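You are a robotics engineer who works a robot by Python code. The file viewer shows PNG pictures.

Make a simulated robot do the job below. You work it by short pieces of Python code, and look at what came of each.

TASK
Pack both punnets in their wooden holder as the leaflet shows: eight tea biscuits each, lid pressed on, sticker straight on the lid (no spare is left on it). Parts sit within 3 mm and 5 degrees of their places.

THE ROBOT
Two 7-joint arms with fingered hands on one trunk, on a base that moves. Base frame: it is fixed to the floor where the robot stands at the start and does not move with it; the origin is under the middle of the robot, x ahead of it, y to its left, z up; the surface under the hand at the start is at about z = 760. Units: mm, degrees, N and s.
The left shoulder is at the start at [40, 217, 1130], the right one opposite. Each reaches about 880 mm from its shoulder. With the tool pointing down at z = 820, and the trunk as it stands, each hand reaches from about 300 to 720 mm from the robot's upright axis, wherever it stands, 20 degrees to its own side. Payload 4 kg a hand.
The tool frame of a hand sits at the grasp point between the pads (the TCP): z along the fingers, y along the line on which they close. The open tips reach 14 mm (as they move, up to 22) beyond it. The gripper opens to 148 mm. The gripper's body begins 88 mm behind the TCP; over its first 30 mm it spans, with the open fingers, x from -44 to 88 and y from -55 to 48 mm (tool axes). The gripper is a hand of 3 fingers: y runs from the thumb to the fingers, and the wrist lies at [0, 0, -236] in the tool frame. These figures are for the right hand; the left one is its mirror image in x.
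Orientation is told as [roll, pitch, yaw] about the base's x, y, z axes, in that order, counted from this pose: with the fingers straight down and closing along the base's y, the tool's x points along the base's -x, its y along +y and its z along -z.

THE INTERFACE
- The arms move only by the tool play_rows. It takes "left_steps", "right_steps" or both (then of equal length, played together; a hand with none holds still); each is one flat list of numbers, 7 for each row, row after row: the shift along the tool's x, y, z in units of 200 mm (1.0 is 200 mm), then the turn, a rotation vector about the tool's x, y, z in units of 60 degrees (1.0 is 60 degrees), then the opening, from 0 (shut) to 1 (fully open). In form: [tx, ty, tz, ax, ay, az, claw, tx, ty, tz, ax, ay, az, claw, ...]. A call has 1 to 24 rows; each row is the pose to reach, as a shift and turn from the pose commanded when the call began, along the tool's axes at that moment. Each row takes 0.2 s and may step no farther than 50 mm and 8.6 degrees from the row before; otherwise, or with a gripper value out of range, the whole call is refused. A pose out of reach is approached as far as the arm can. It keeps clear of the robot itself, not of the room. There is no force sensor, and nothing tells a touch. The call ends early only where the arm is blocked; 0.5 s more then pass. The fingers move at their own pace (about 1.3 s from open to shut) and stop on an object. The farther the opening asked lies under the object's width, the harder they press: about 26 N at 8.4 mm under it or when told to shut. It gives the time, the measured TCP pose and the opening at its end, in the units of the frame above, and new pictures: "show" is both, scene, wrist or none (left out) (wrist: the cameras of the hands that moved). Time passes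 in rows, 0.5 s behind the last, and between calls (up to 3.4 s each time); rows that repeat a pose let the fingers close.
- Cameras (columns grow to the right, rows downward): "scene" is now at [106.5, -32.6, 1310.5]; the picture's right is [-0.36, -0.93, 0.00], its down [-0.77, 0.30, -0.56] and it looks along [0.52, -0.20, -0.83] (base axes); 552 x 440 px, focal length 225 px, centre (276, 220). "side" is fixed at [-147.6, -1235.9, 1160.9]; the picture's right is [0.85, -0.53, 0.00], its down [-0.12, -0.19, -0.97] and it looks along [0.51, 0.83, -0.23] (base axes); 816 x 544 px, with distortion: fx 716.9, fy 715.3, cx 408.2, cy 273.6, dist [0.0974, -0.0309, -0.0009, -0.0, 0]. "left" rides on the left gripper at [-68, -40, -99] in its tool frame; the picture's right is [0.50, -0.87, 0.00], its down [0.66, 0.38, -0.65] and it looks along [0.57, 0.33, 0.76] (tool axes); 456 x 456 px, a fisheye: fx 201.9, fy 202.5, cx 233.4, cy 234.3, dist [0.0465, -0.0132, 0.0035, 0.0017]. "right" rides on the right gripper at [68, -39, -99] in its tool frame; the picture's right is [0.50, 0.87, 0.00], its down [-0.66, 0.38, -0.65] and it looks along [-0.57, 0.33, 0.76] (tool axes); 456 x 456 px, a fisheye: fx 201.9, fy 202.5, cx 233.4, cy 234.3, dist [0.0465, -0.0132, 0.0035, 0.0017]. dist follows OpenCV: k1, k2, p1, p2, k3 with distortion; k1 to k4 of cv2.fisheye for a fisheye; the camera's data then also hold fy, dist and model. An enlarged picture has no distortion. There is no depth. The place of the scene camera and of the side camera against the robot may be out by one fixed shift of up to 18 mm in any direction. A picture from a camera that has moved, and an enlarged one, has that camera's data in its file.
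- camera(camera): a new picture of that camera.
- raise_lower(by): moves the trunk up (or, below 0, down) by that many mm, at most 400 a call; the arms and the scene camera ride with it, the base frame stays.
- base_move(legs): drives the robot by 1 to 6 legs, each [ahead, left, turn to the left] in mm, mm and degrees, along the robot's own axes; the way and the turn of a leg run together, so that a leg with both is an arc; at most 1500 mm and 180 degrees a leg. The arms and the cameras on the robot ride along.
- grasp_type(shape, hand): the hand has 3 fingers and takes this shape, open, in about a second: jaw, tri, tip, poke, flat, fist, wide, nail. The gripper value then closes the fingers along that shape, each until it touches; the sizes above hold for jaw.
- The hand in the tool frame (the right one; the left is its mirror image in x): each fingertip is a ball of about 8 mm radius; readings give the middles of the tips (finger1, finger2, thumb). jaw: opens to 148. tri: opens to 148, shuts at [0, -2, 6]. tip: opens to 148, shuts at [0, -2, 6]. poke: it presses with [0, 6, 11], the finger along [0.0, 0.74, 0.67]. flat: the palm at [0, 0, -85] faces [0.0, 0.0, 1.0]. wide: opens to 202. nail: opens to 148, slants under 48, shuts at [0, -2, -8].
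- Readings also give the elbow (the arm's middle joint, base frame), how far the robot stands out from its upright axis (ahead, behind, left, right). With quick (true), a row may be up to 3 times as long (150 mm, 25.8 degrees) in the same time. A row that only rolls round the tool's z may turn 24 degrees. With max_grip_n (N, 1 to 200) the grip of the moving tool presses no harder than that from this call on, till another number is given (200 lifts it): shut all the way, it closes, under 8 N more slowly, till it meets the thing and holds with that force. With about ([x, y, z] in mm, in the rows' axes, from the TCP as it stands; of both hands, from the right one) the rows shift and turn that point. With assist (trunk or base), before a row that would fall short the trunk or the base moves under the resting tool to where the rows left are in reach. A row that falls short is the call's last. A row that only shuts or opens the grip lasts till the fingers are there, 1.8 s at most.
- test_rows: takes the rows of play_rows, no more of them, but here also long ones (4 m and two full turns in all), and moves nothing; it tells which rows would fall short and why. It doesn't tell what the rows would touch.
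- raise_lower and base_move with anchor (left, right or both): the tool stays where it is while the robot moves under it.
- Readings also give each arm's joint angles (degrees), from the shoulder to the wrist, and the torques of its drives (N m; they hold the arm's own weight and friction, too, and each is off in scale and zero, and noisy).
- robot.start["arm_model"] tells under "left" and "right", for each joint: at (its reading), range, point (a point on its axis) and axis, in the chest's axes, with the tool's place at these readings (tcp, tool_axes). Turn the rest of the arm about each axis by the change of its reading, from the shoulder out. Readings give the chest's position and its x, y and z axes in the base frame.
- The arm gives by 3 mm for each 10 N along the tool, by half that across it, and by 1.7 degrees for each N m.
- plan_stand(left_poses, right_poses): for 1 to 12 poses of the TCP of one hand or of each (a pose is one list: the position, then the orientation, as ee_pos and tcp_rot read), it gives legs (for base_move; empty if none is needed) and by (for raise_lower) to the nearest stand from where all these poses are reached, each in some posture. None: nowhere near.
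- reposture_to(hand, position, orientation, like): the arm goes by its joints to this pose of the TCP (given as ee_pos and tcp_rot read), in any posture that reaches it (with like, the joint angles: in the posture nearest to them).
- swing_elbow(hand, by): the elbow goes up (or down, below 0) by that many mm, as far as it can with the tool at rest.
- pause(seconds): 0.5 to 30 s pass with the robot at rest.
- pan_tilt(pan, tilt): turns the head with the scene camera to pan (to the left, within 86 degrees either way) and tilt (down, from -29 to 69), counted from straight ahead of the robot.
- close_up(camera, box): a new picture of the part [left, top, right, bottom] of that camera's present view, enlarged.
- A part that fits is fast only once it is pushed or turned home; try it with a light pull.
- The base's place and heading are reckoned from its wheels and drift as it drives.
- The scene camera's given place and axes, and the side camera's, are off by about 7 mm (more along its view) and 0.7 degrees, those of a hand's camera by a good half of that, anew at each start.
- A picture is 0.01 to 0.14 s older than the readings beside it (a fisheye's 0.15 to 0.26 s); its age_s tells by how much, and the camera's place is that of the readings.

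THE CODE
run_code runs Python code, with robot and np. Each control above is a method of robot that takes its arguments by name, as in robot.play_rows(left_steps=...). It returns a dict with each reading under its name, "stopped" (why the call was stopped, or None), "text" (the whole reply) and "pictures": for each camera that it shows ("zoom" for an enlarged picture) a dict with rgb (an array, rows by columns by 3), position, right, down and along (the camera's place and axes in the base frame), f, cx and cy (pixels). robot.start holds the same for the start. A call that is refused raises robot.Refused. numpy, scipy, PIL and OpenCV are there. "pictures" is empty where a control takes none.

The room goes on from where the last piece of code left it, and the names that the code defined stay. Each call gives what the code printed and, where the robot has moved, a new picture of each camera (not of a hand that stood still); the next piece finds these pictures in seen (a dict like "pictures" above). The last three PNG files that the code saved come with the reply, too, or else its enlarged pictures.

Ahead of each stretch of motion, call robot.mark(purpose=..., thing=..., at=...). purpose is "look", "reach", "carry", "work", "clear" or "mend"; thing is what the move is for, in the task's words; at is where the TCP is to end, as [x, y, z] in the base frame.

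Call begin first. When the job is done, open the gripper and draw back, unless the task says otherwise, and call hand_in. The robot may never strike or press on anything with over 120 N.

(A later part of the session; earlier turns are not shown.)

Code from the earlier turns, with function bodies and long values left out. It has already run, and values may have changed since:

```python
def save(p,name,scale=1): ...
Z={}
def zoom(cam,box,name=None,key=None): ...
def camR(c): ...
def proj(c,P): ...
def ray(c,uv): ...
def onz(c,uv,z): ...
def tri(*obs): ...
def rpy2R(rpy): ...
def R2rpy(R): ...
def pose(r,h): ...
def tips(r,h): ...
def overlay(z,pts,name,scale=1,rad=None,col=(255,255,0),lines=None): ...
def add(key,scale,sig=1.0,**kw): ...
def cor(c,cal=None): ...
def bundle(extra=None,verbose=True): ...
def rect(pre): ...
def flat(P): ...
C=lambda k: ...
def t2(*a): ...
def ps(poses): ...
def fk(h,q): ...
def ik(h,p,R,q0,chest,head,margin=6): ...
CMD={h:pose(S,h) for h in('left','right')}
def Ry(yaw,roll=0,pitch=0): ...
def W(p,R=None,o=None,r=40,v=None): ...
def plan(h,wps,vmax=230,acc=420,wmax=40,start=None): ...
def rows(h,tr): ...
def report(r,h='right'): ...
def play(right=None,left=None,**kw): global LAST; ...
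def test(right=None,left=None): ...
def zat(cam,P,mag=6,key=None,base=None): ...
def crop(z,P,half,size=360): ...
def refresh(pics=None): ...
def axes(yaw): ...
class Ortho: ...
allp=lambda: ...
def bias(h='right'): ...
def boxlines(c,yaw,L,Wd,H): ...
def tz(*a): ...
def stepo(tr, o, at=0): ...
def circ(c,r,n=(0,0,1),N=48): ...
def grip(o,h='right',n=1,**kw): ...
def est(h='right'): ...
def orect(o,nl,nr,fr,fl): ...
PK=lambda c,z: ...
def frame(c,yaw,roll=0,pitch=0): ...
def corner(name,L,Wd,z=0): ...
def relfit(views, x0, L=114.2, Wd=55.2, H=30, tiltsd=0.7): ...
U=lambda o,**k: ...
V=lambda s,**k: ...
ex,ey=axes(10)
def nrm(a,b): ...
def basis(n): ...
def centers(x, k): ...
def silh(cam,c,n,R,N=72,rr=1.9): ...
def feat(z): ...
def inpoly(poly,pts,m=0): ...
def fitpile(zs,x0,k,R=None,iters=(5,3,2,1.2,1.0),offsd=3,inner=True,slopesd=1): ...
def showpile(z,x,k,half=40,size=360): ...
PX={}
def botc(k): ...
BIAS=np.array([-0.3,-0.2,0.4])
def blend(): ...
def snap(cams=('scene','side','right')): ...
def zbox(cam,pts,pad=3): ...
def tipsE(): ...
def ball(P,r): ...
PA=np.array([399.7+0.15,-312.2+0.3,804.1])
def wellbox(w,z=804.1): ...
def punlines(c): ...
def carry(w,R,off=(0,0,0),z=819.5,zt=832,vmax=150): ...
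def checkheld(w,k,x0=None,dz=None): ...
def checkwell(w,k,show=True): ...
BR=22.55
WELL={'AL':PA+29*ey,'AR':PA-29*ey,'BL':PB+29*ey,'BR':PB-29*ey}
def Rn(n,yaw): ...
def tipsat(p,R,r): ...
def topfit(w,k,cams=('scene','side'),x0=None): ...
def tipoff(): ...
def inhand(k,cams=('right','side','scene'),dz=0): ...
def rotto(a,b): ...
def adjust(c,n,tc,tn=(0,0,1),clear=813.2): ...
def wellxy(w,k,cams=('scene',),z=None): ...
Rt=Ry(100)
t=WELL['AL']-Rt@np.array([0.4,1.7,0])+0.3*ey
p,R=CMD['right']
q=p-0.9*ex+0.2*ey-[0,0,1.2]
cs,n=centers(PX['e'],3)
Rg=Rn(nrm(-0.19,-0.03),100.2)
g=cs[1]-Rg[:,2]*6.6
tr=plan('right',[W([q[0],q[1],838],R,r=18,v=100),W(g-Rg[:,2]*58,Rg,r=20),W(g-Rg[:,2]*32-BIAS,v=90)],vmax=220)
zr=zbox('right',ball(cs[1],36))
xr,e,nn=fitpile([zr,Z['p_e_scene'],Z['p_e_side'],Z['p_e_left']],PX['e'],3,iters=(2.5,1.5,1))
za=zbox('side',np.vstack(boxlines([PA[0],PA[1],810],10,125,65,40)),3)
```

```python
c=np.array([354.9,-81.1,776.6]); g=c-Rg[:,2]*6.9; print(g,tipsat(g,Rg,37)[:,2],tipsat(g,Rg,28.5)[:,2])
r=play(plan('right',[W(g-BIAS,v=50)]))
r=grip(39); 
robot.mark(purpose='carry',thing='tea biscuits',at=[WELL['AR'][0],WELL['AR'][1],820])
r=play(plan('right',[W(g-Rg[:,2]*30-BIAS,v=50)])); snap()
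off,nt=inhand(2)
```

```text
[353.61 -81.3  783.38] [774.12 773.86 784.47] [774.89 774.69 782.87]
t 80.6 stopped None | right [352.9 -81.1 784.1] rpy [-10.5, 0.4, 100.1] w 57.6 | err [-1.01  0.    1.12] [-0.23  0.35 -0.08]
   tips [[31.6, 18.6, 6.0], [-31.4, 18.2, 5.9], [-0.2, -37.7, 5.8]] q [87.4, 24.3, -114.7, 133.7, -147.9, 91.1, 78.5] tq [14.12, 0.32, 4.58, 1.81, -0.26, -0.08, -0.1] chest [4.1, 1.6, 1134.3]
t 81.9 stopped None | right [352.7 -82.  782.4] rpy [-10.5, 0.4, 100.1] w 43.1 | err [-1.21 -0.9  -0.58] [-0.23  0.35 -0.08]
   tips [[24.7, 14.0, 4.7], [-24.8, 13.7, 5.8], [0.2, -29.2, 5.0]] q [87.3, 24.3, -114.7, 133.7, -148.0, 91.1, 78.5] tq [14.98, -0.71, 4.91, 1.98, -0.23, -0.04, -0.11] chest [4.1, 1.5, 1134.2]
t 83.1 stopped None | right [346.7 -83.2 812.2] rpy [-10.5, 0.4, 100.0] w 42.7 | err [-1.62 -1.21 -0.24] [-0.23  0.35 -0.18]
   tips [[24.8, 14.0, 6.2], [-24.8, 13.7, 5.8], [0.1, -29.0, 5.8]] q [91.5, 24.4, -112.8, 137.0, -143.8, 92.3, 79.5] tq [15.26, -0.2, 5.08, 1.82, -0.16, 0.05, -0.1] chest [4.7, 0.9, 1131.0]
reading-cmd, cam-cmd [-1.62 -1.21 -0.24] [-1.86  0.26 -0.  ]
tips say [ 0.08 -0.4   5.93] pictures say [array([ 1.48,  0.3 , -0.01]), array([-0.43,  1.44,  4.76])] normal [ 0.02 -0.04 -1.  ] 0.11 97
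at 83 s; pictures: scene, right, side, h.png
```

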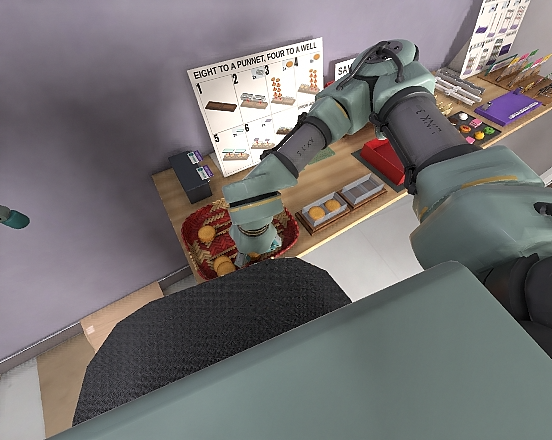

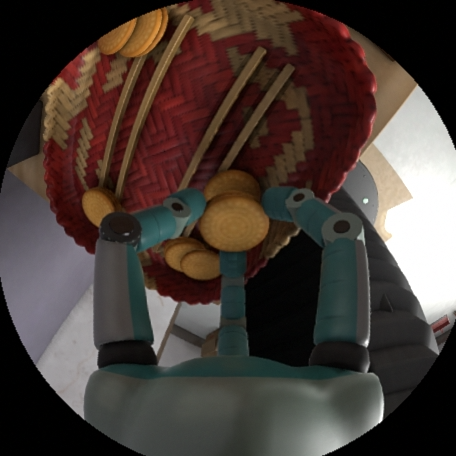

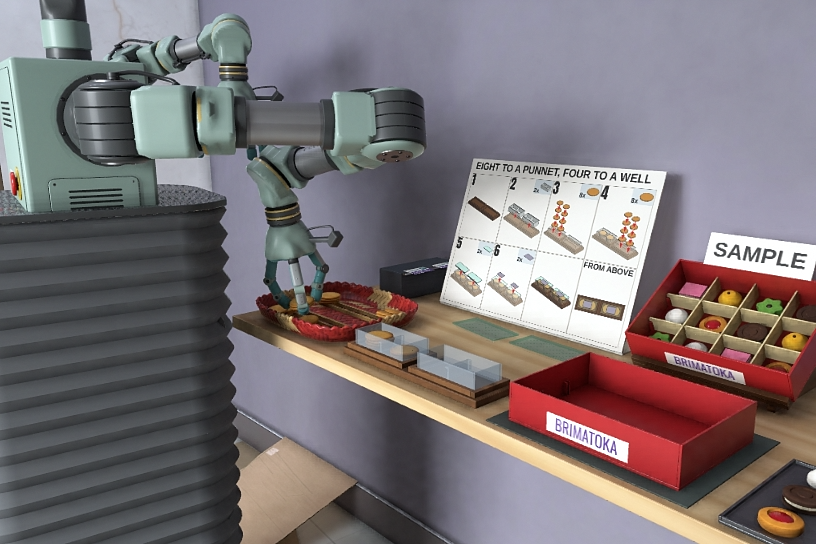

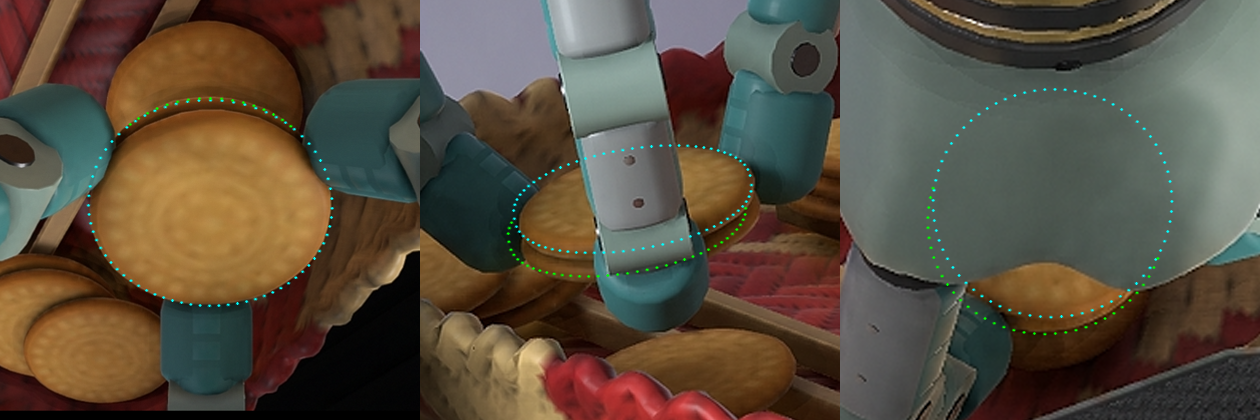

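```python
Rt=Rn(nrm(-0.045,-0.008),100); off=np.array([0.4,0.4,2.5])
r=carry('AR',Rt,off=Rt@off*[1,1,0]-0.5*ey,z=820); snap(); xh=checkheld('AR',2,x0=np.array([*WELL['AR'][:2],820,0,0,0,0]))
```

```text
t 86.8 stopped None | right [ 405.5 -339.3  818.4] rpy [-2.6, 0.1, 100.0] w 42.6 | err [ 0.19  0.02 -1.2 ] [-0.11 -0.   -0.  ]
   tips [[25.8, 13.8, 5.2], [-25.1, 12.7, 6.0], [0.1, -29.0, 5.8]] q [102.9, 64.9, -122.7, 120.3, -121.0, 79.5, 23.3] tq [11.38, -3.53, 5.69, 0.78, -0.19, -0.12, -0.05] chest [5.5, 0.3, 1133.0]
reading-cmd, cam-cmd [ 0.19  0.02 -1.2 ] [ 0.02 -1.1  -0.25]
  off well -0.0 0.3 z 818.5
  off well -0.3 0.8 z 813.6
  tilt [-1.59 -0.83] fit 0.19 167 in hand [-0.87  0.06 -5.63]
at 87 s; pictures: scene, right, side, a.png, b.png
```

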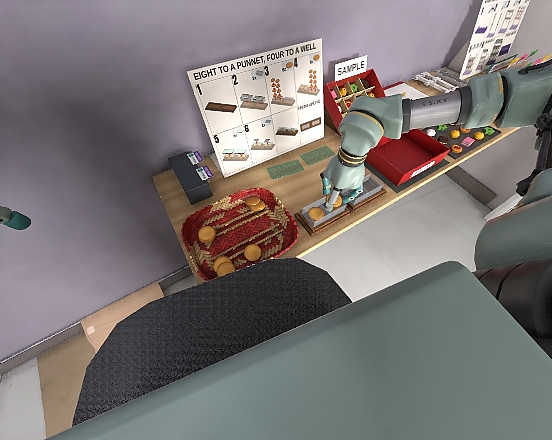

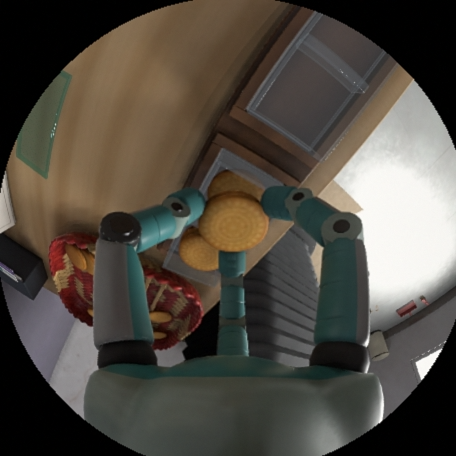

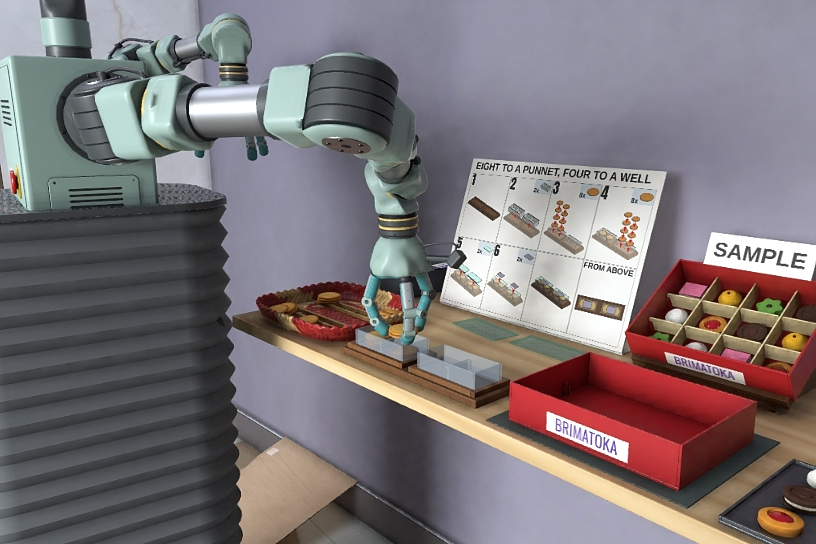

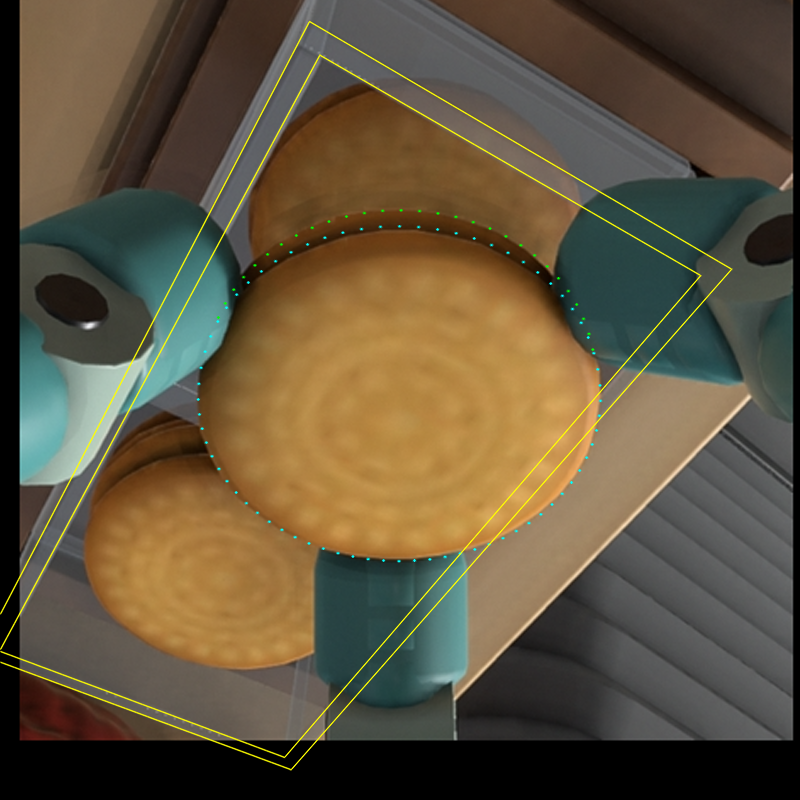

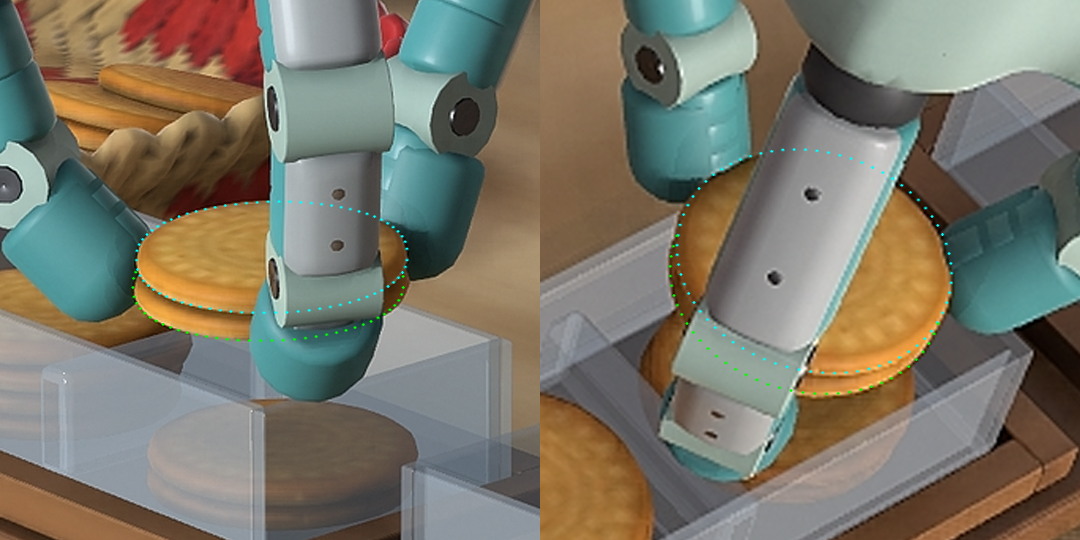

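```python
p,R=CMD['right']; robot.mark(purpose='clear',thing='tea biscuits',at=p.tolist())
r=grip(58)
cs,n=centers(PX['a'],3); Rg=Ry(70.2); g=cs[2]+[0,0,6.2]
robot.mark(purpose='reach',thing='tea biscuits',at=g.tolist())
tr=plan('right',[W([p[0],p[1],838],R,r=18,v=100),W(g+[0,0,58],Rg,r=20),W(g+[0,0,32]-BIAS,v=90)],vmax=220)
r=play(tr); snap()
zr=zbox('right',ball(cs[1],36)); Z['h_a']=zr
xr,e,nn=fitpile([zr,Z['p_a_scene'],Z['p_a_side'],Z['p_a_left']],PX['a'],3,iters=(2.5,1.5,1)); print(PX['a'],xr,e,nn)
save(showpile(zr,xr,3,42,600),'a.png')
save(np.hstack([wellxy('AL',4),wellxy('AR',4)]),'w.png')
za=zbox('side',np.vstack(boxlines([PA[0],PA[1],810],10,125,65,40)),3); save(za,'c.png',1.3)
```

```text
t 88.1 stopped None | right [ 405.6 -338.9  818.2] rpy [-2.6, 0.1, 100.0] w 57.4 | err [ 0.29  0.42 -1.4 ] [-0.11 -0.   -0.  ]
   tips [[32.0, 17.9, 6.6], [-31.4, 17.8, 5.7], [0.5, -35.9, 6.2]] q [102.9, 64.8, -122.7, 120.3, -121.0, 79.4, 23.4] tq [11.88, -2.74, 5.55, 0.62, -0.12, -0.08, -0.1] chest [5.5, 0.3, 1133.0]
t 91.9 stopped None | right [448.8  18.1 810.7] rpy [-0.1, 0.0, 70.2] w 57.5 | err [-0.22 -0.08 -1.72] [-0.03 -0.09 -0.  ]
   tips [[32.0, 17.9, 6.6], [-31.4, 17.8, 5.7], [0.5, -35.9, 6.2]] q [90.2, 9.8, -105.6, 97.5, -118.2, 88.7, 81.9] tq [18.39, 0.13, 6.23, 0.67, -0.01, 0.01, -0.15] chest [3.7, 2.0, 1130.6]
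reading-cmd, cam-cmd [-0.22 -0.08 -1.72] [-0.8  -0.71 -0.94]
[449.48  16.48 784.3   -0.01  -0.03  -0.23   1.04  -0.84   1.26] [449.35  16.68 784.86  -0.    -0.01   0.13   1.31  -1.47   1.7 ] 0.18216147342177091 289
well AL biscuit 4 offset -1.5 1.0 rms 0.23 38
well AR biscuit 4 offset -0.0 0.1 rms 0.2 38
at 92 s; pictures: scene, right, side, a.png, w.png, c.png
```

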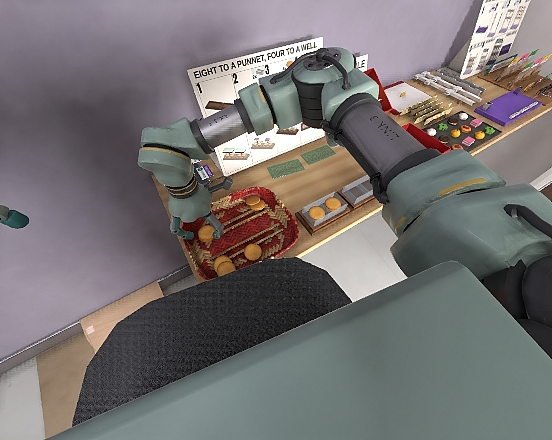

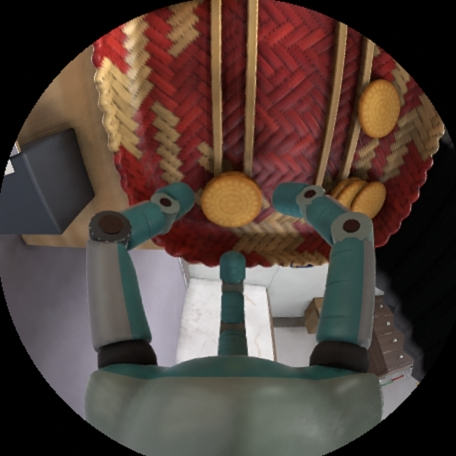

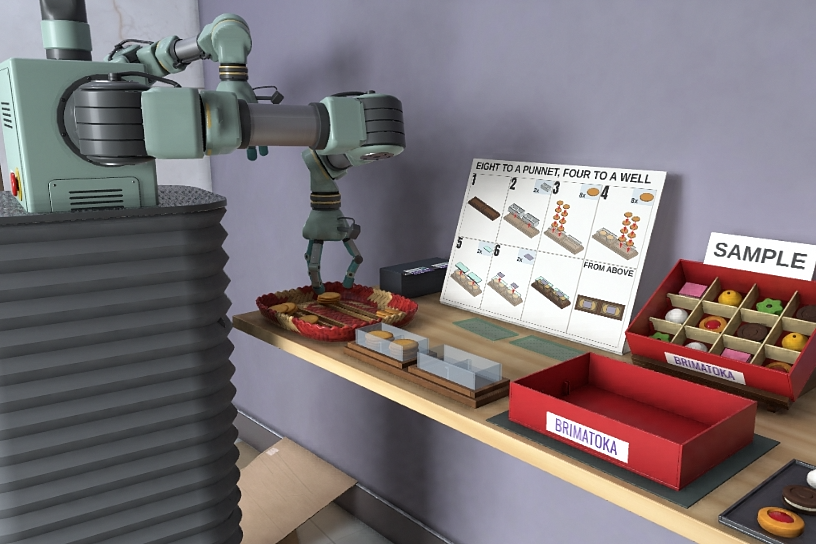

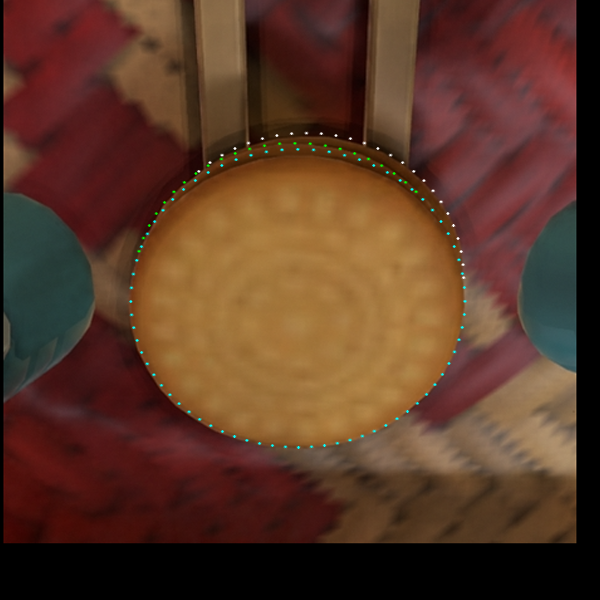

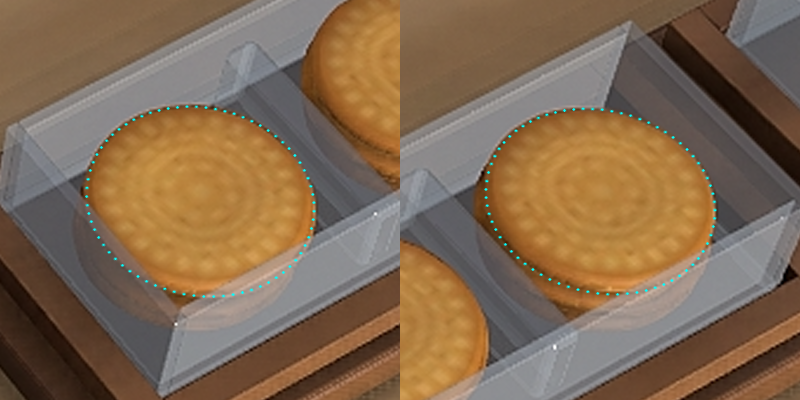

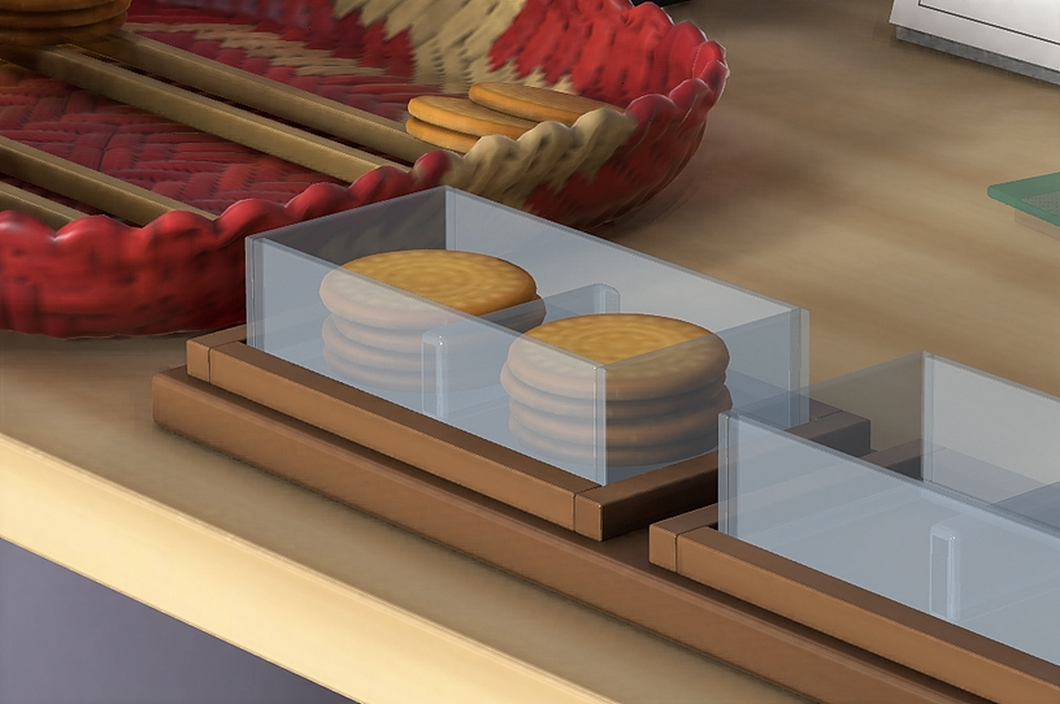

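```python
BO=np.array([420,-68,0.]); bx,by=axes(10.2)
B2=lambda x,y,z: BO+x*bx+y*by+[0,0,z]
def b2(P): P=np.array(P); return np.array([(P-BO)@bx,(P-BO)@by,P[...,2]]).T
o=Ortho('right',B2(0,95,766),60,125,4.0); save(o.draw(lines=[np.array([B2(-110,y,766),B2(110,y,766)]) for y in(110,120,130)]),'a.png')
T1=tipsE(); za=zbox('side',np.vstack([T1,ball(cs[1],45)]),6); overlay(cor(za),T1,'c.png',1.5,8)
zs=zbox('scene',np.vstack([T1,ball(cs[1],60)]),6); overlay(cor(zs),T1,'b.png',1.6,8)
print(b2(T1))
```

```text
[[ 11.82  60.7  805.07]
 [ 43.65 115.52 805.98]
 [ 74.16  61.02 805.5 ]]
at 92 s; pictures: a.png, c.png, b.png
```

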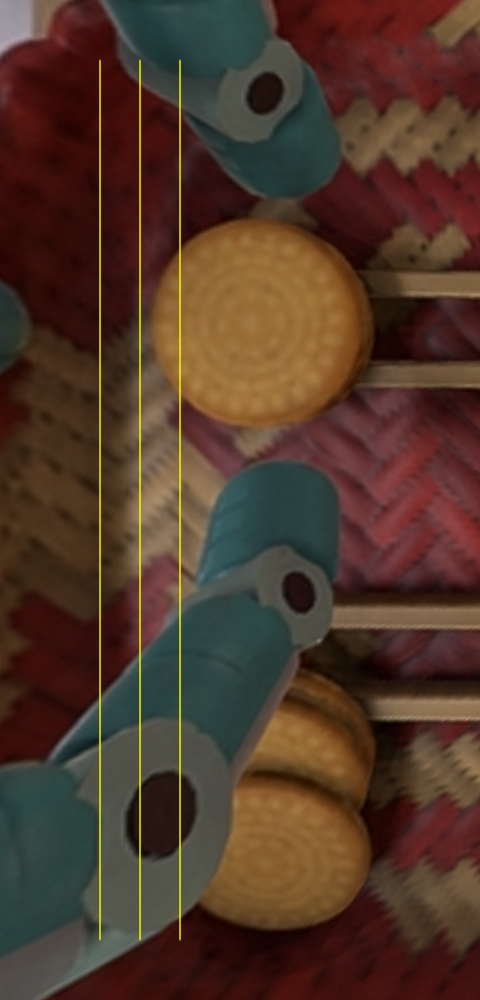

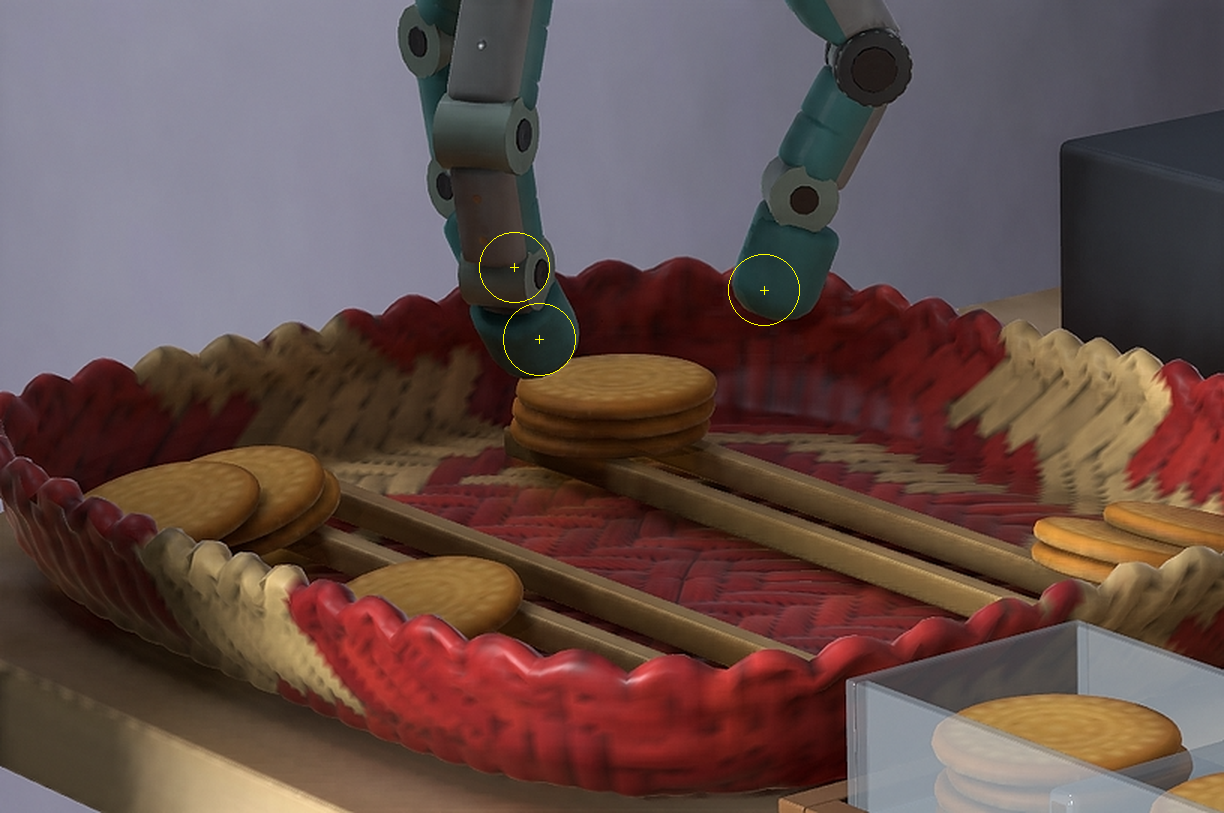

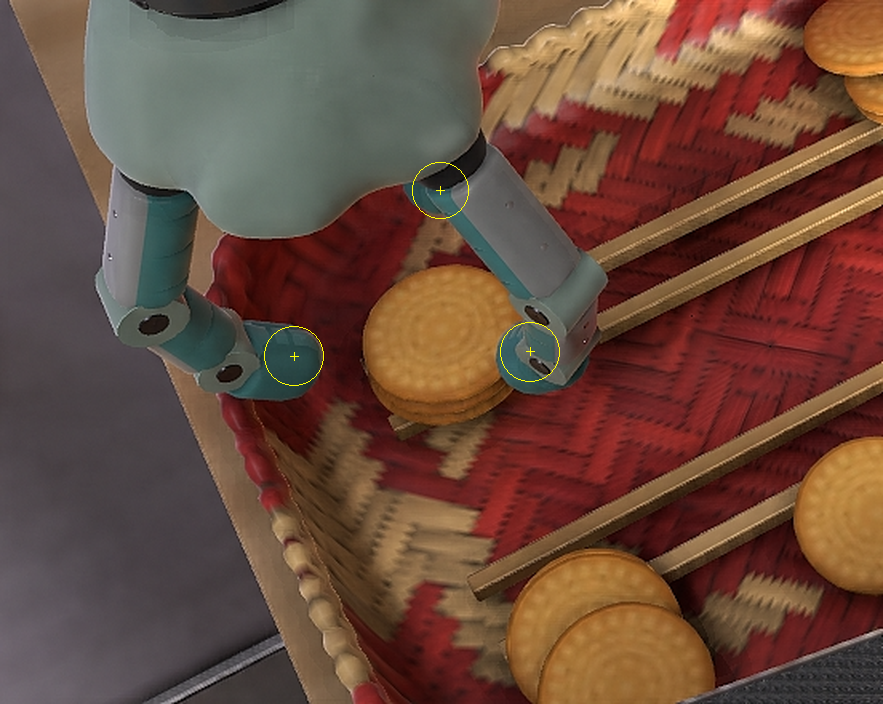

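```python
cs,n=centers(xr,3); c=np.array([*(0.6*cs[2]+0.4*cs[0])[:2],774.7]); print(b2(c))
Rg=Rn(by*0.035+[0,0,1],130.2); g=c-Rg[:,2]*6.7; print(b2(tipsat(g,Rg,36.5)),b2(tipsat(g,Rg,28.5)))
robot.mark(purpose='reach',thing='tea biscuits',at=g.tolist())
tr=plan('right',[W(g-Rg[:,2]*26-BIAS,Rg,r=0)]); r=play(tr); snap()
o=Ortho('right',B2(43,60,772),70,50,7); save(o.draw(lines=[circ([*t[:2],772],10) for t in tipsE()]+[circ([*c[:2],784.5],BR)]),'a.png')
```

```text
[ 43.23  79.33 774.7 ]
[[ 43.23  42.88 776.68]
 [ 11.62  97.6  774.76]
 [ 74.84  97.6  774.76]] [[ 43.23  50.88 776.4 ]
 [ 18.55  93.6  774.9 ]
 [ 67.91  93.6  774.9 ]]
t 94.5 stopped None | right [448.2  17.7 806.1] rpy [1.1, 1.8, 130.3] w 57.5 | err [-0.4  -1.36 -0.88] [-0.11  0.03  0.08]
   tips [[32.0, 17.9, 6.6], [-31.4, 17.8, 5.7], [0.5, -35.9, 6.2]] q [94.6, 6.5, -112.6, 96.5, -112.0, 82.3, 24.9] tq [18.57, -0.56, 5.75, 0.02, -0.09, -0.05, -0.14] chest [3.8, 2.1, 1130.6]
reading-cmd, cam-cmd [-0.4  -1.36 -0.88] [-0.81  0.86  0.06]
at 94 s; pictures: scene, right, side, a.png
```

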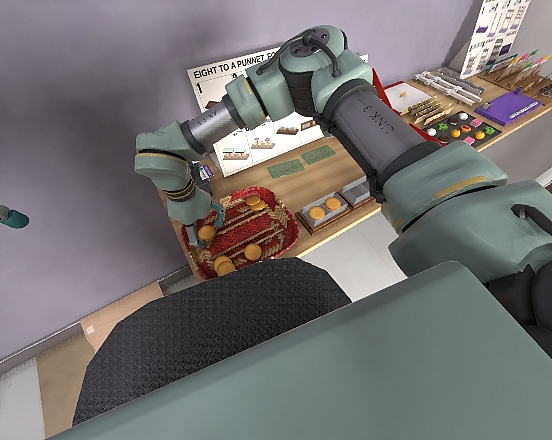

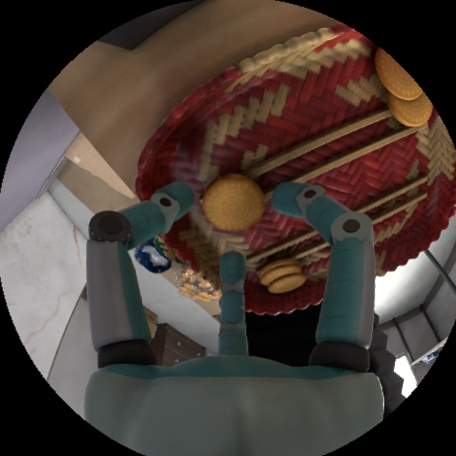

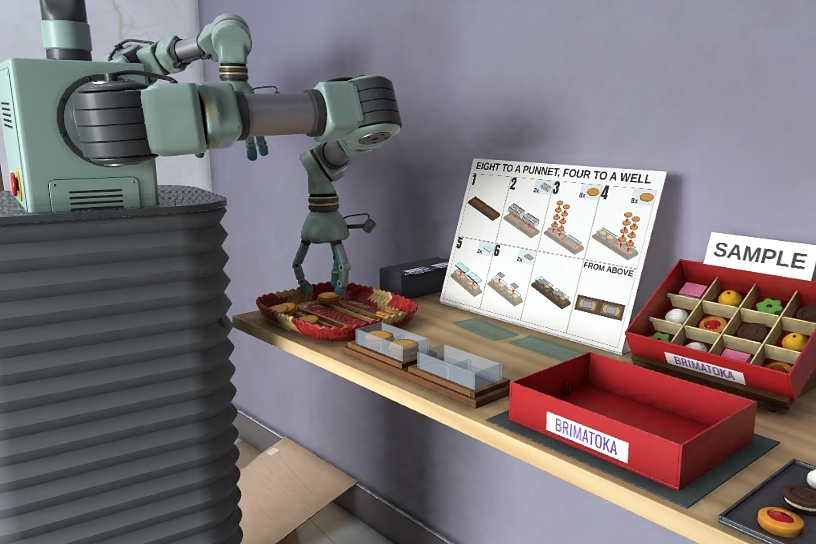

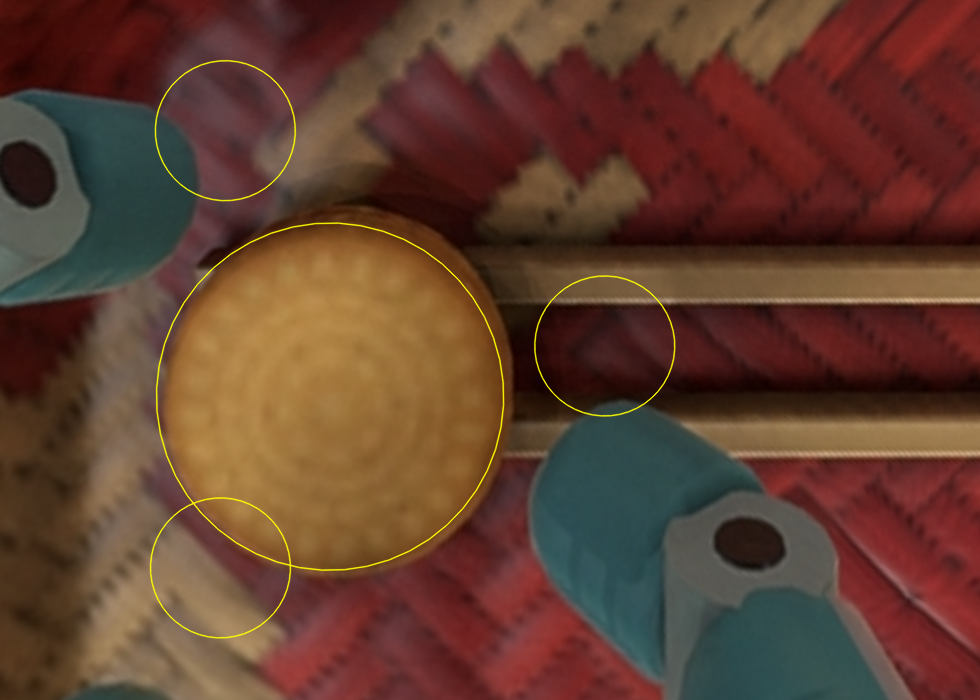

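```python
Rg=Rn(by*0.035+[0,0,1],128.7); g=c-Rg[:,2]*6.9-1.1*bx-0.4*by+[0,0,0.5]; print(b2(tipsat(g,Rg,36.5)))
r=play(plan('right',[W(g-BIAS,Rg,v=45)]))
r=grip(39); 
robot.mark(purpose='carry',thing='tea biscuits',at=[WELL['BL'][0],WELL['BL'][1],820])
r=play(plan('right',[W(g+[0,0,30]-BIAS,v=50)])); snap()
off,nt=inhand(3)
```

```text
[[ 41.17  42.5  777.38]
 [ 11.01  98.03 775.43]
 [ 74.21  96.37 775.49]]
t 95.7 stopped None | right [447.6  17.2 782.1] rpy [1.3, 1.8, 129.0] w 57.5 | err [-0.14 -0.39  0.4 ] [-0.25  0.24  0.27]
   tips [[32.0, 17.9, 6.6], [-31.4, 17.8, 5.7], [0.5, -35.9, 6.2]] q [92.0, 6.3, -113.9, 95.2, -113.7, 80.9, 26.7] tq [17.66, -0.52, 5.58, 0.0, -0.18, -0.1, -0.04] chest [3.8, 2.1, 1130.6]
t 96.8 stopped None | right [447.5  17.1 781.8] rpy [1.3, 1.8, 128.9] w 43.2 | err [-0.24 -0.49  0.1 ] [-0.24  0.24  0.17]
   tips [[24.5, 16.0, 5.9], [-23.8, 14.4, 6.1], [0.2, -28.9, 6.5]] q [91.9, 6.3, -113.9, 95.3, -113.7, 80.9, 26.8] tq [17.9, 0.12, 5.73, 0.25, -0.09, -0.01, -0.08] chest [3.7, 2.1, 1130.6]
t 98.1 stopped None | right [446.4  17.1 811.7] rpy [1.3, 1.8, 128.9] w 42.8 | err [-1.34 -0.49  0.  ] [-0.24  0.24  0.17]
   tips [[24.0, 15.4, 5.1], [-23.8, 14.4, 6.1], [0.2, -28.9, 6.5]] q [95.1, 6.9, -112.3, 96.8, -111.6, 83.0, 25.9] tq [18.45, 0.39, 6.18, -0.04, -0.01, 0.08, -0.15] chest [3.7, 2.1, 1130.6]
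reading-cmd, cam-cmd [-1.34 -0.49  0.  ] [-0.57 -0.71  0.15]
tips say [ 0.4  -0.49  5.9 ] pictures say [array([ 0.36,  0.32, -3.37]), array([1.19, 0.51, 1.47]), array([0.23, 1.35, 6.33])] normal [-0.01 -0.01 -1.  ] 0.25 169
at 98 s; pictures: scene, right, side, h.png
```

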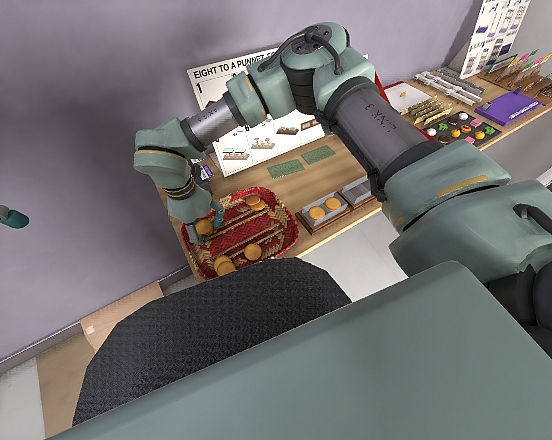

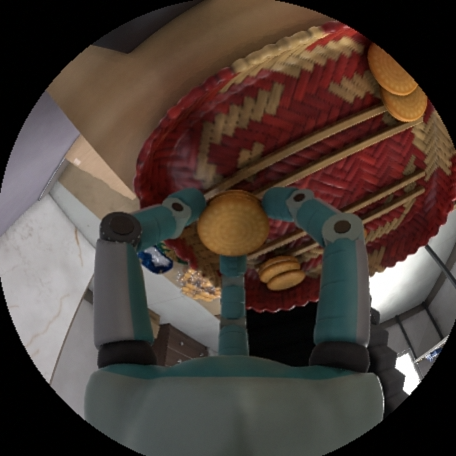

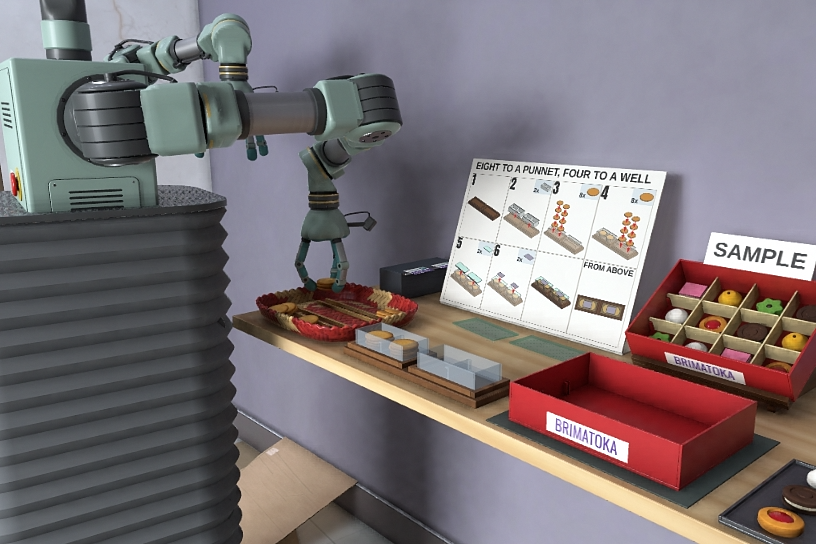

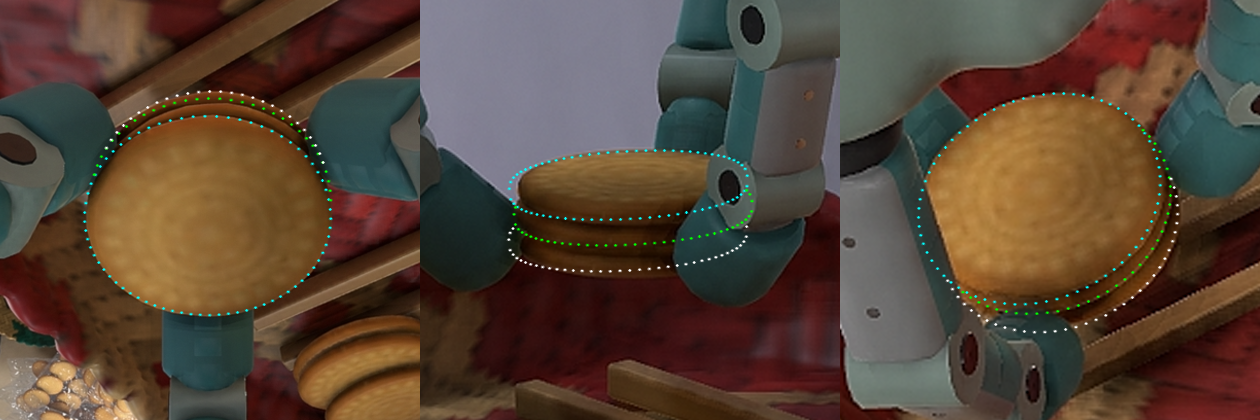

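```python
PB=np.array([425.0,-457.0,804.1])+0.6*ex-0.6*ey
WELL.update({'BL':PB+29*ey,'BR':PB-29*ey})
Rt=Rn(nrm(-0.03,-0.005),100); off=np.array([0.5,0.5,1.5])
r=carry('BL',Rt,off=Rt@off*[1,1,0],z=820,vmax=190); snap(); xh=checkheld('BL',3,x0=np.array([*WELL['BL'][:2],823.5,0,0,0,0,0,0]))
o=Ortho('scene',PB,70,45,8); o2=Ortho('right',PB,70,45,8); save(np.vstack([o.draw(lines=punlines(PB)),o2.draw(lines=punlines(PB))]),'c.png')
```

```text
t 103.1 stopped None | right [ 421.1 -427.6  819.2] rpy [-1.6, 0.2, 100.2] w 42.7 | err [-0.22  0.56 -0.4 ] [-0.21  0.11  0.2 ]
   tips [[26.0, 14.1, 5.5], [-23.8, 14.4, 6.1], [0.2, -28.9, 6.5]] q [105.8, 71.1, -124.7, 107.8, -115.3, 80.8, 2.4] tq [10.65, -4.52, 5.93, 0.42, -0.13, -0.18, -0.05] chest [4.8, 0.1, 1132.0]
reading-cmd, cam-cmd [-0.22  0.56 -0.4 ] [ 0.3  -0.19 -0.62]
  off well 0.1 0.2 z 822.6
  off well -0.6 2.0 z 817.8
  off well -0.6 1.1 z 812.9
  tilt [-1.85 -5.04] fit 0.13 183 in hand [-1.38  0.18 -6.55]
at 103 s; pictures: scene, right, side, a.png, b.png, c.png
```

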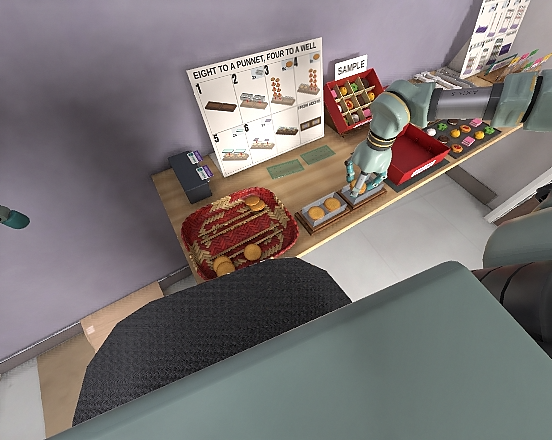

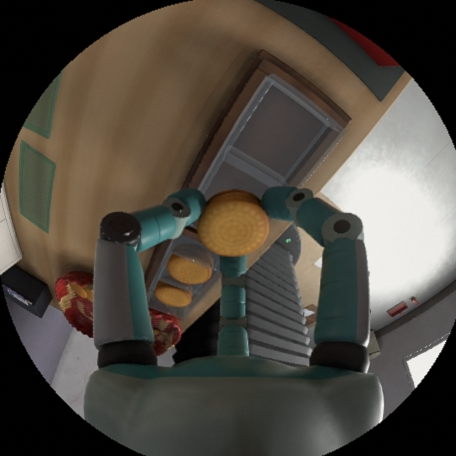

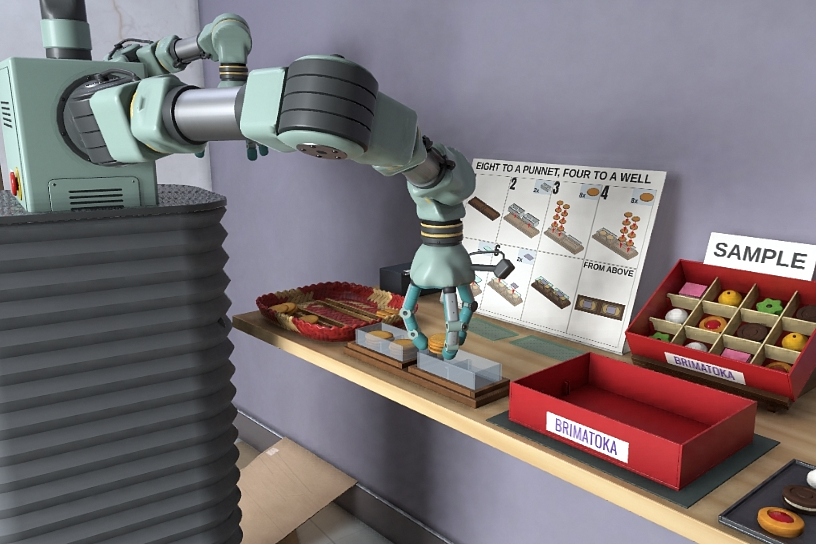

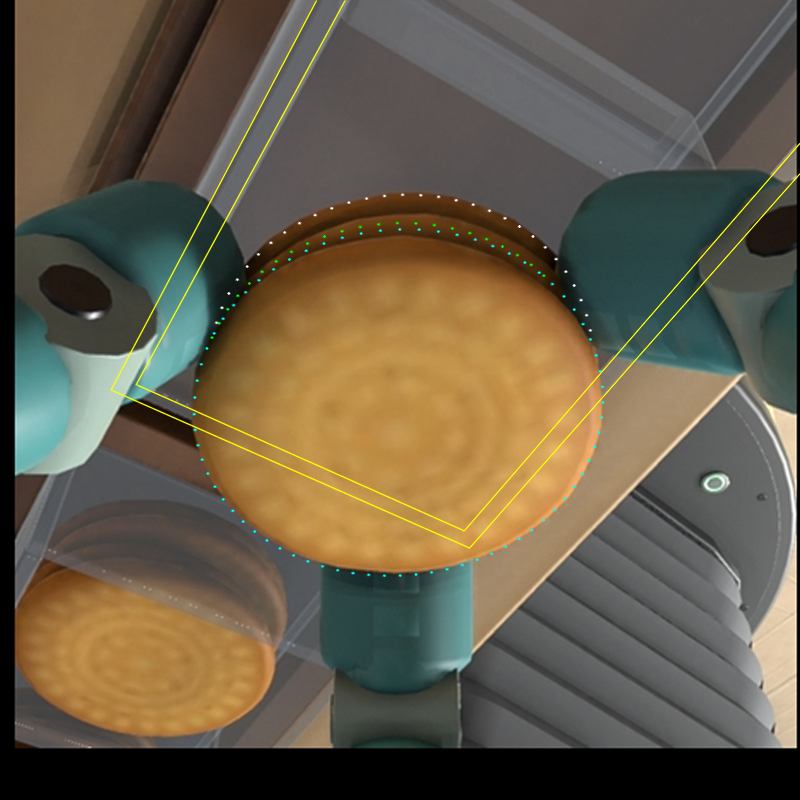

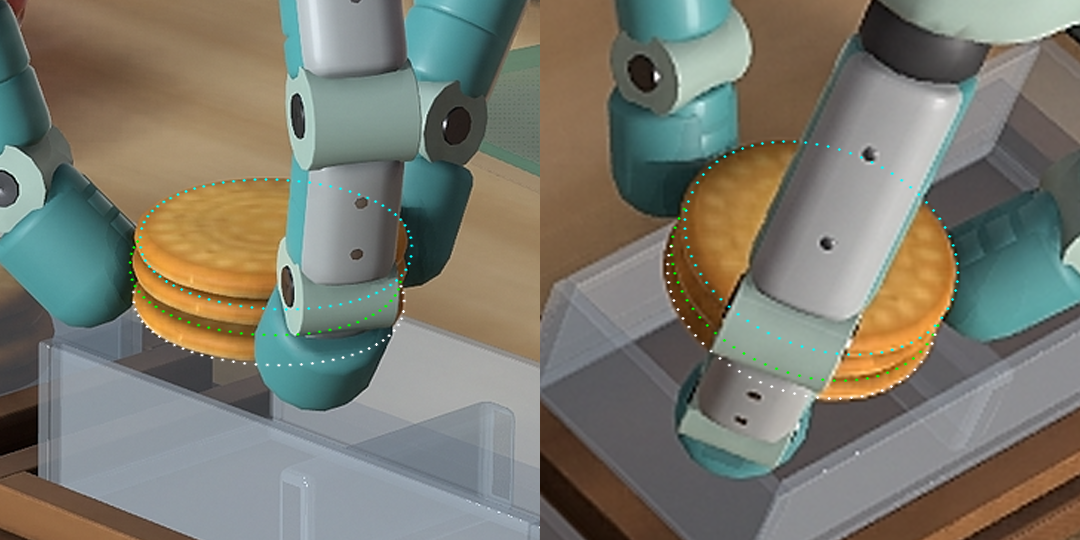

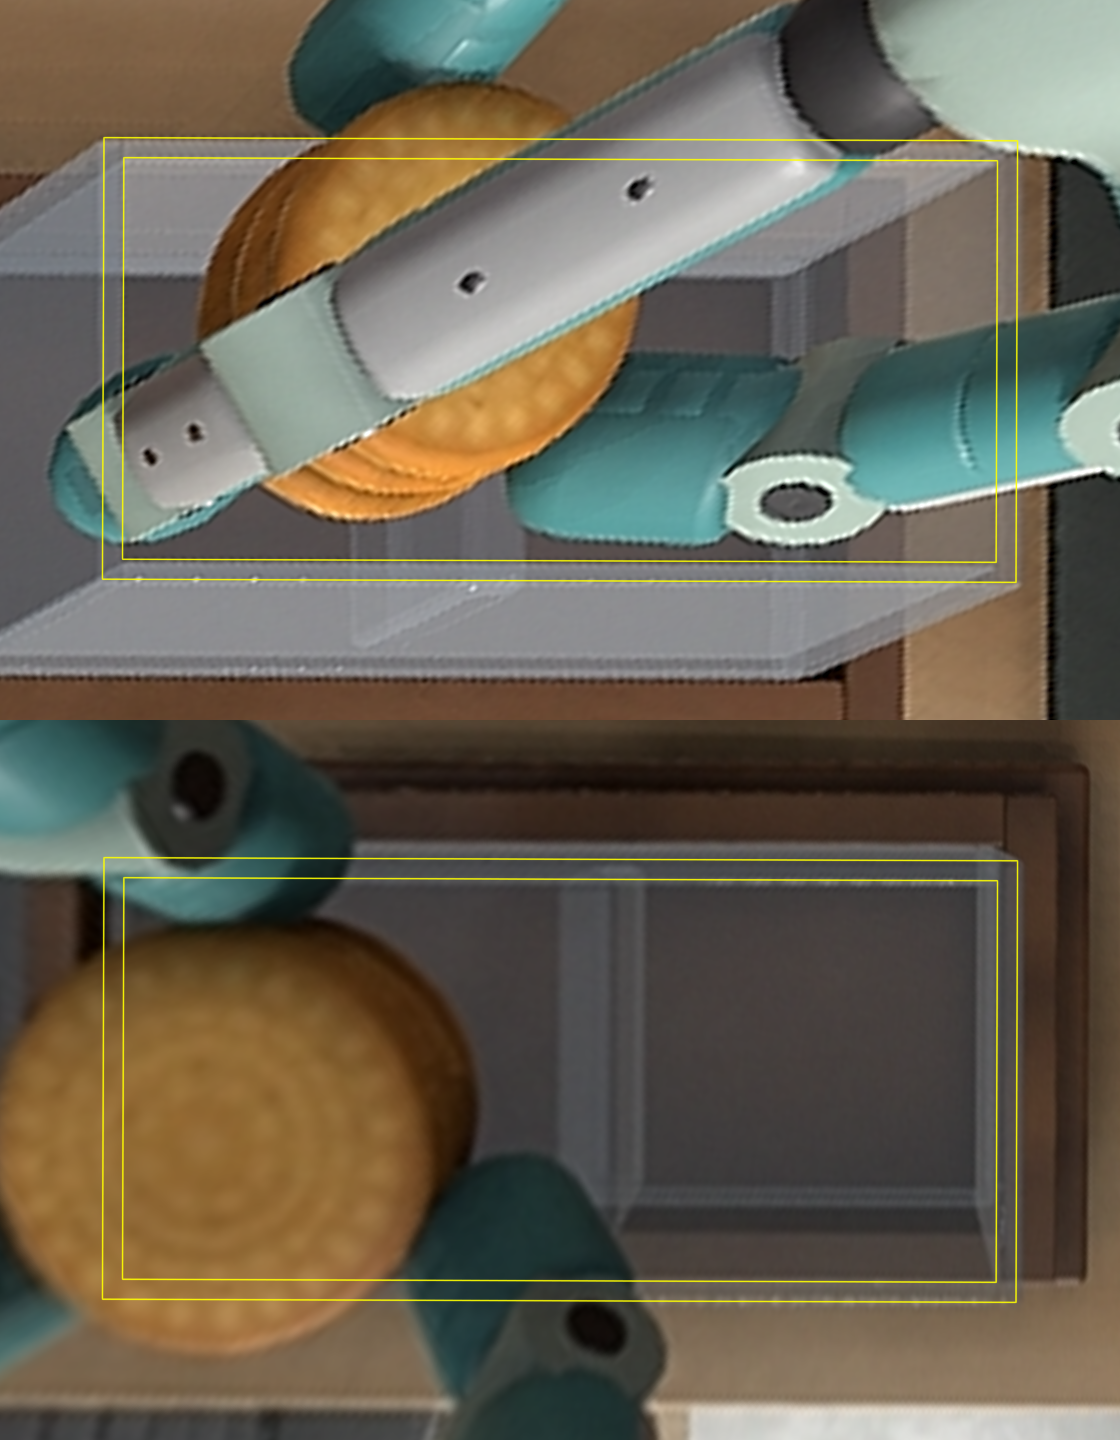

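```python
PB=PB-0.4*ex; WELL.update({'BL':PB+29*ey,'BR':PB-29*ey})
cs,n=centers(xh,3); c=np.mean(cs,0)
p2_,R2=adjust(c,nrm(-0.03,-0.07),WELL['BL']+0.2*ey,nrm(-0.015,0),clear=812.6); print(p2_-CMD['right'][0])
robot.mark(purpose='clear',thing='tea biscuits',at=p2_.tolist())
r=play(plan('right',[W(p2_,R2,v=30)],wmax=15)); r=grip(54); snap()
xw=topfit('BL',3,cams=('right','scene','side'))
```

```text
[ 0.16 -0.75  0.32]
t 104.4 stopped None | right [ 422.2 -429.2  820.1] rpy [-0.1, 3.6, 100.0] w 42.7 | err [ 0.72 -0.3   0.18] [0.19 0.14 0.  ]
   tips [[26.0, 14.1, 5.5], [-23.8, 14.4, 6.1], [0.2, -28.9, 6.5]] q [106.2, 69.2, -125.7, 108.6, -118.6, 83.4, 5.0] tq [11.67, -4.54, 5.57, -0.05, -0.18, 0.03, -0.16] chest [4.8, 0.1, 1132.0]
t 105.5 stopped None | right [ 422.2 -429.2  820.2] rpy [-0.1, 3.6, 100.0] w 51.5 | err [ 0.72 -0.3   0.28] [0.19 0.14 0.  ]
   tips [[30.0, 16.1, 6.3], [-29.6, 15.6, 6.0], [0.4, -33.5, 6.7]] q [106.2, 69.2, -125.7, 108.5, -118.6, 83.4, 5.0] tq [11.2, -3.91, 5.73, 0.3, -0.1, -0.01, -0.09] chest [4.8, 0.1, 1132.0]
reading-cmd, cam-cmd [ 0.72 -0.3   0.28] [-0.6  -0.39 -0.32]
top in BL 0.2 1.1 z 788.4 tilt [ 1.54 -3.86] 0.2 123
at 106 s; pictures: scene, right, side, w.png
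```

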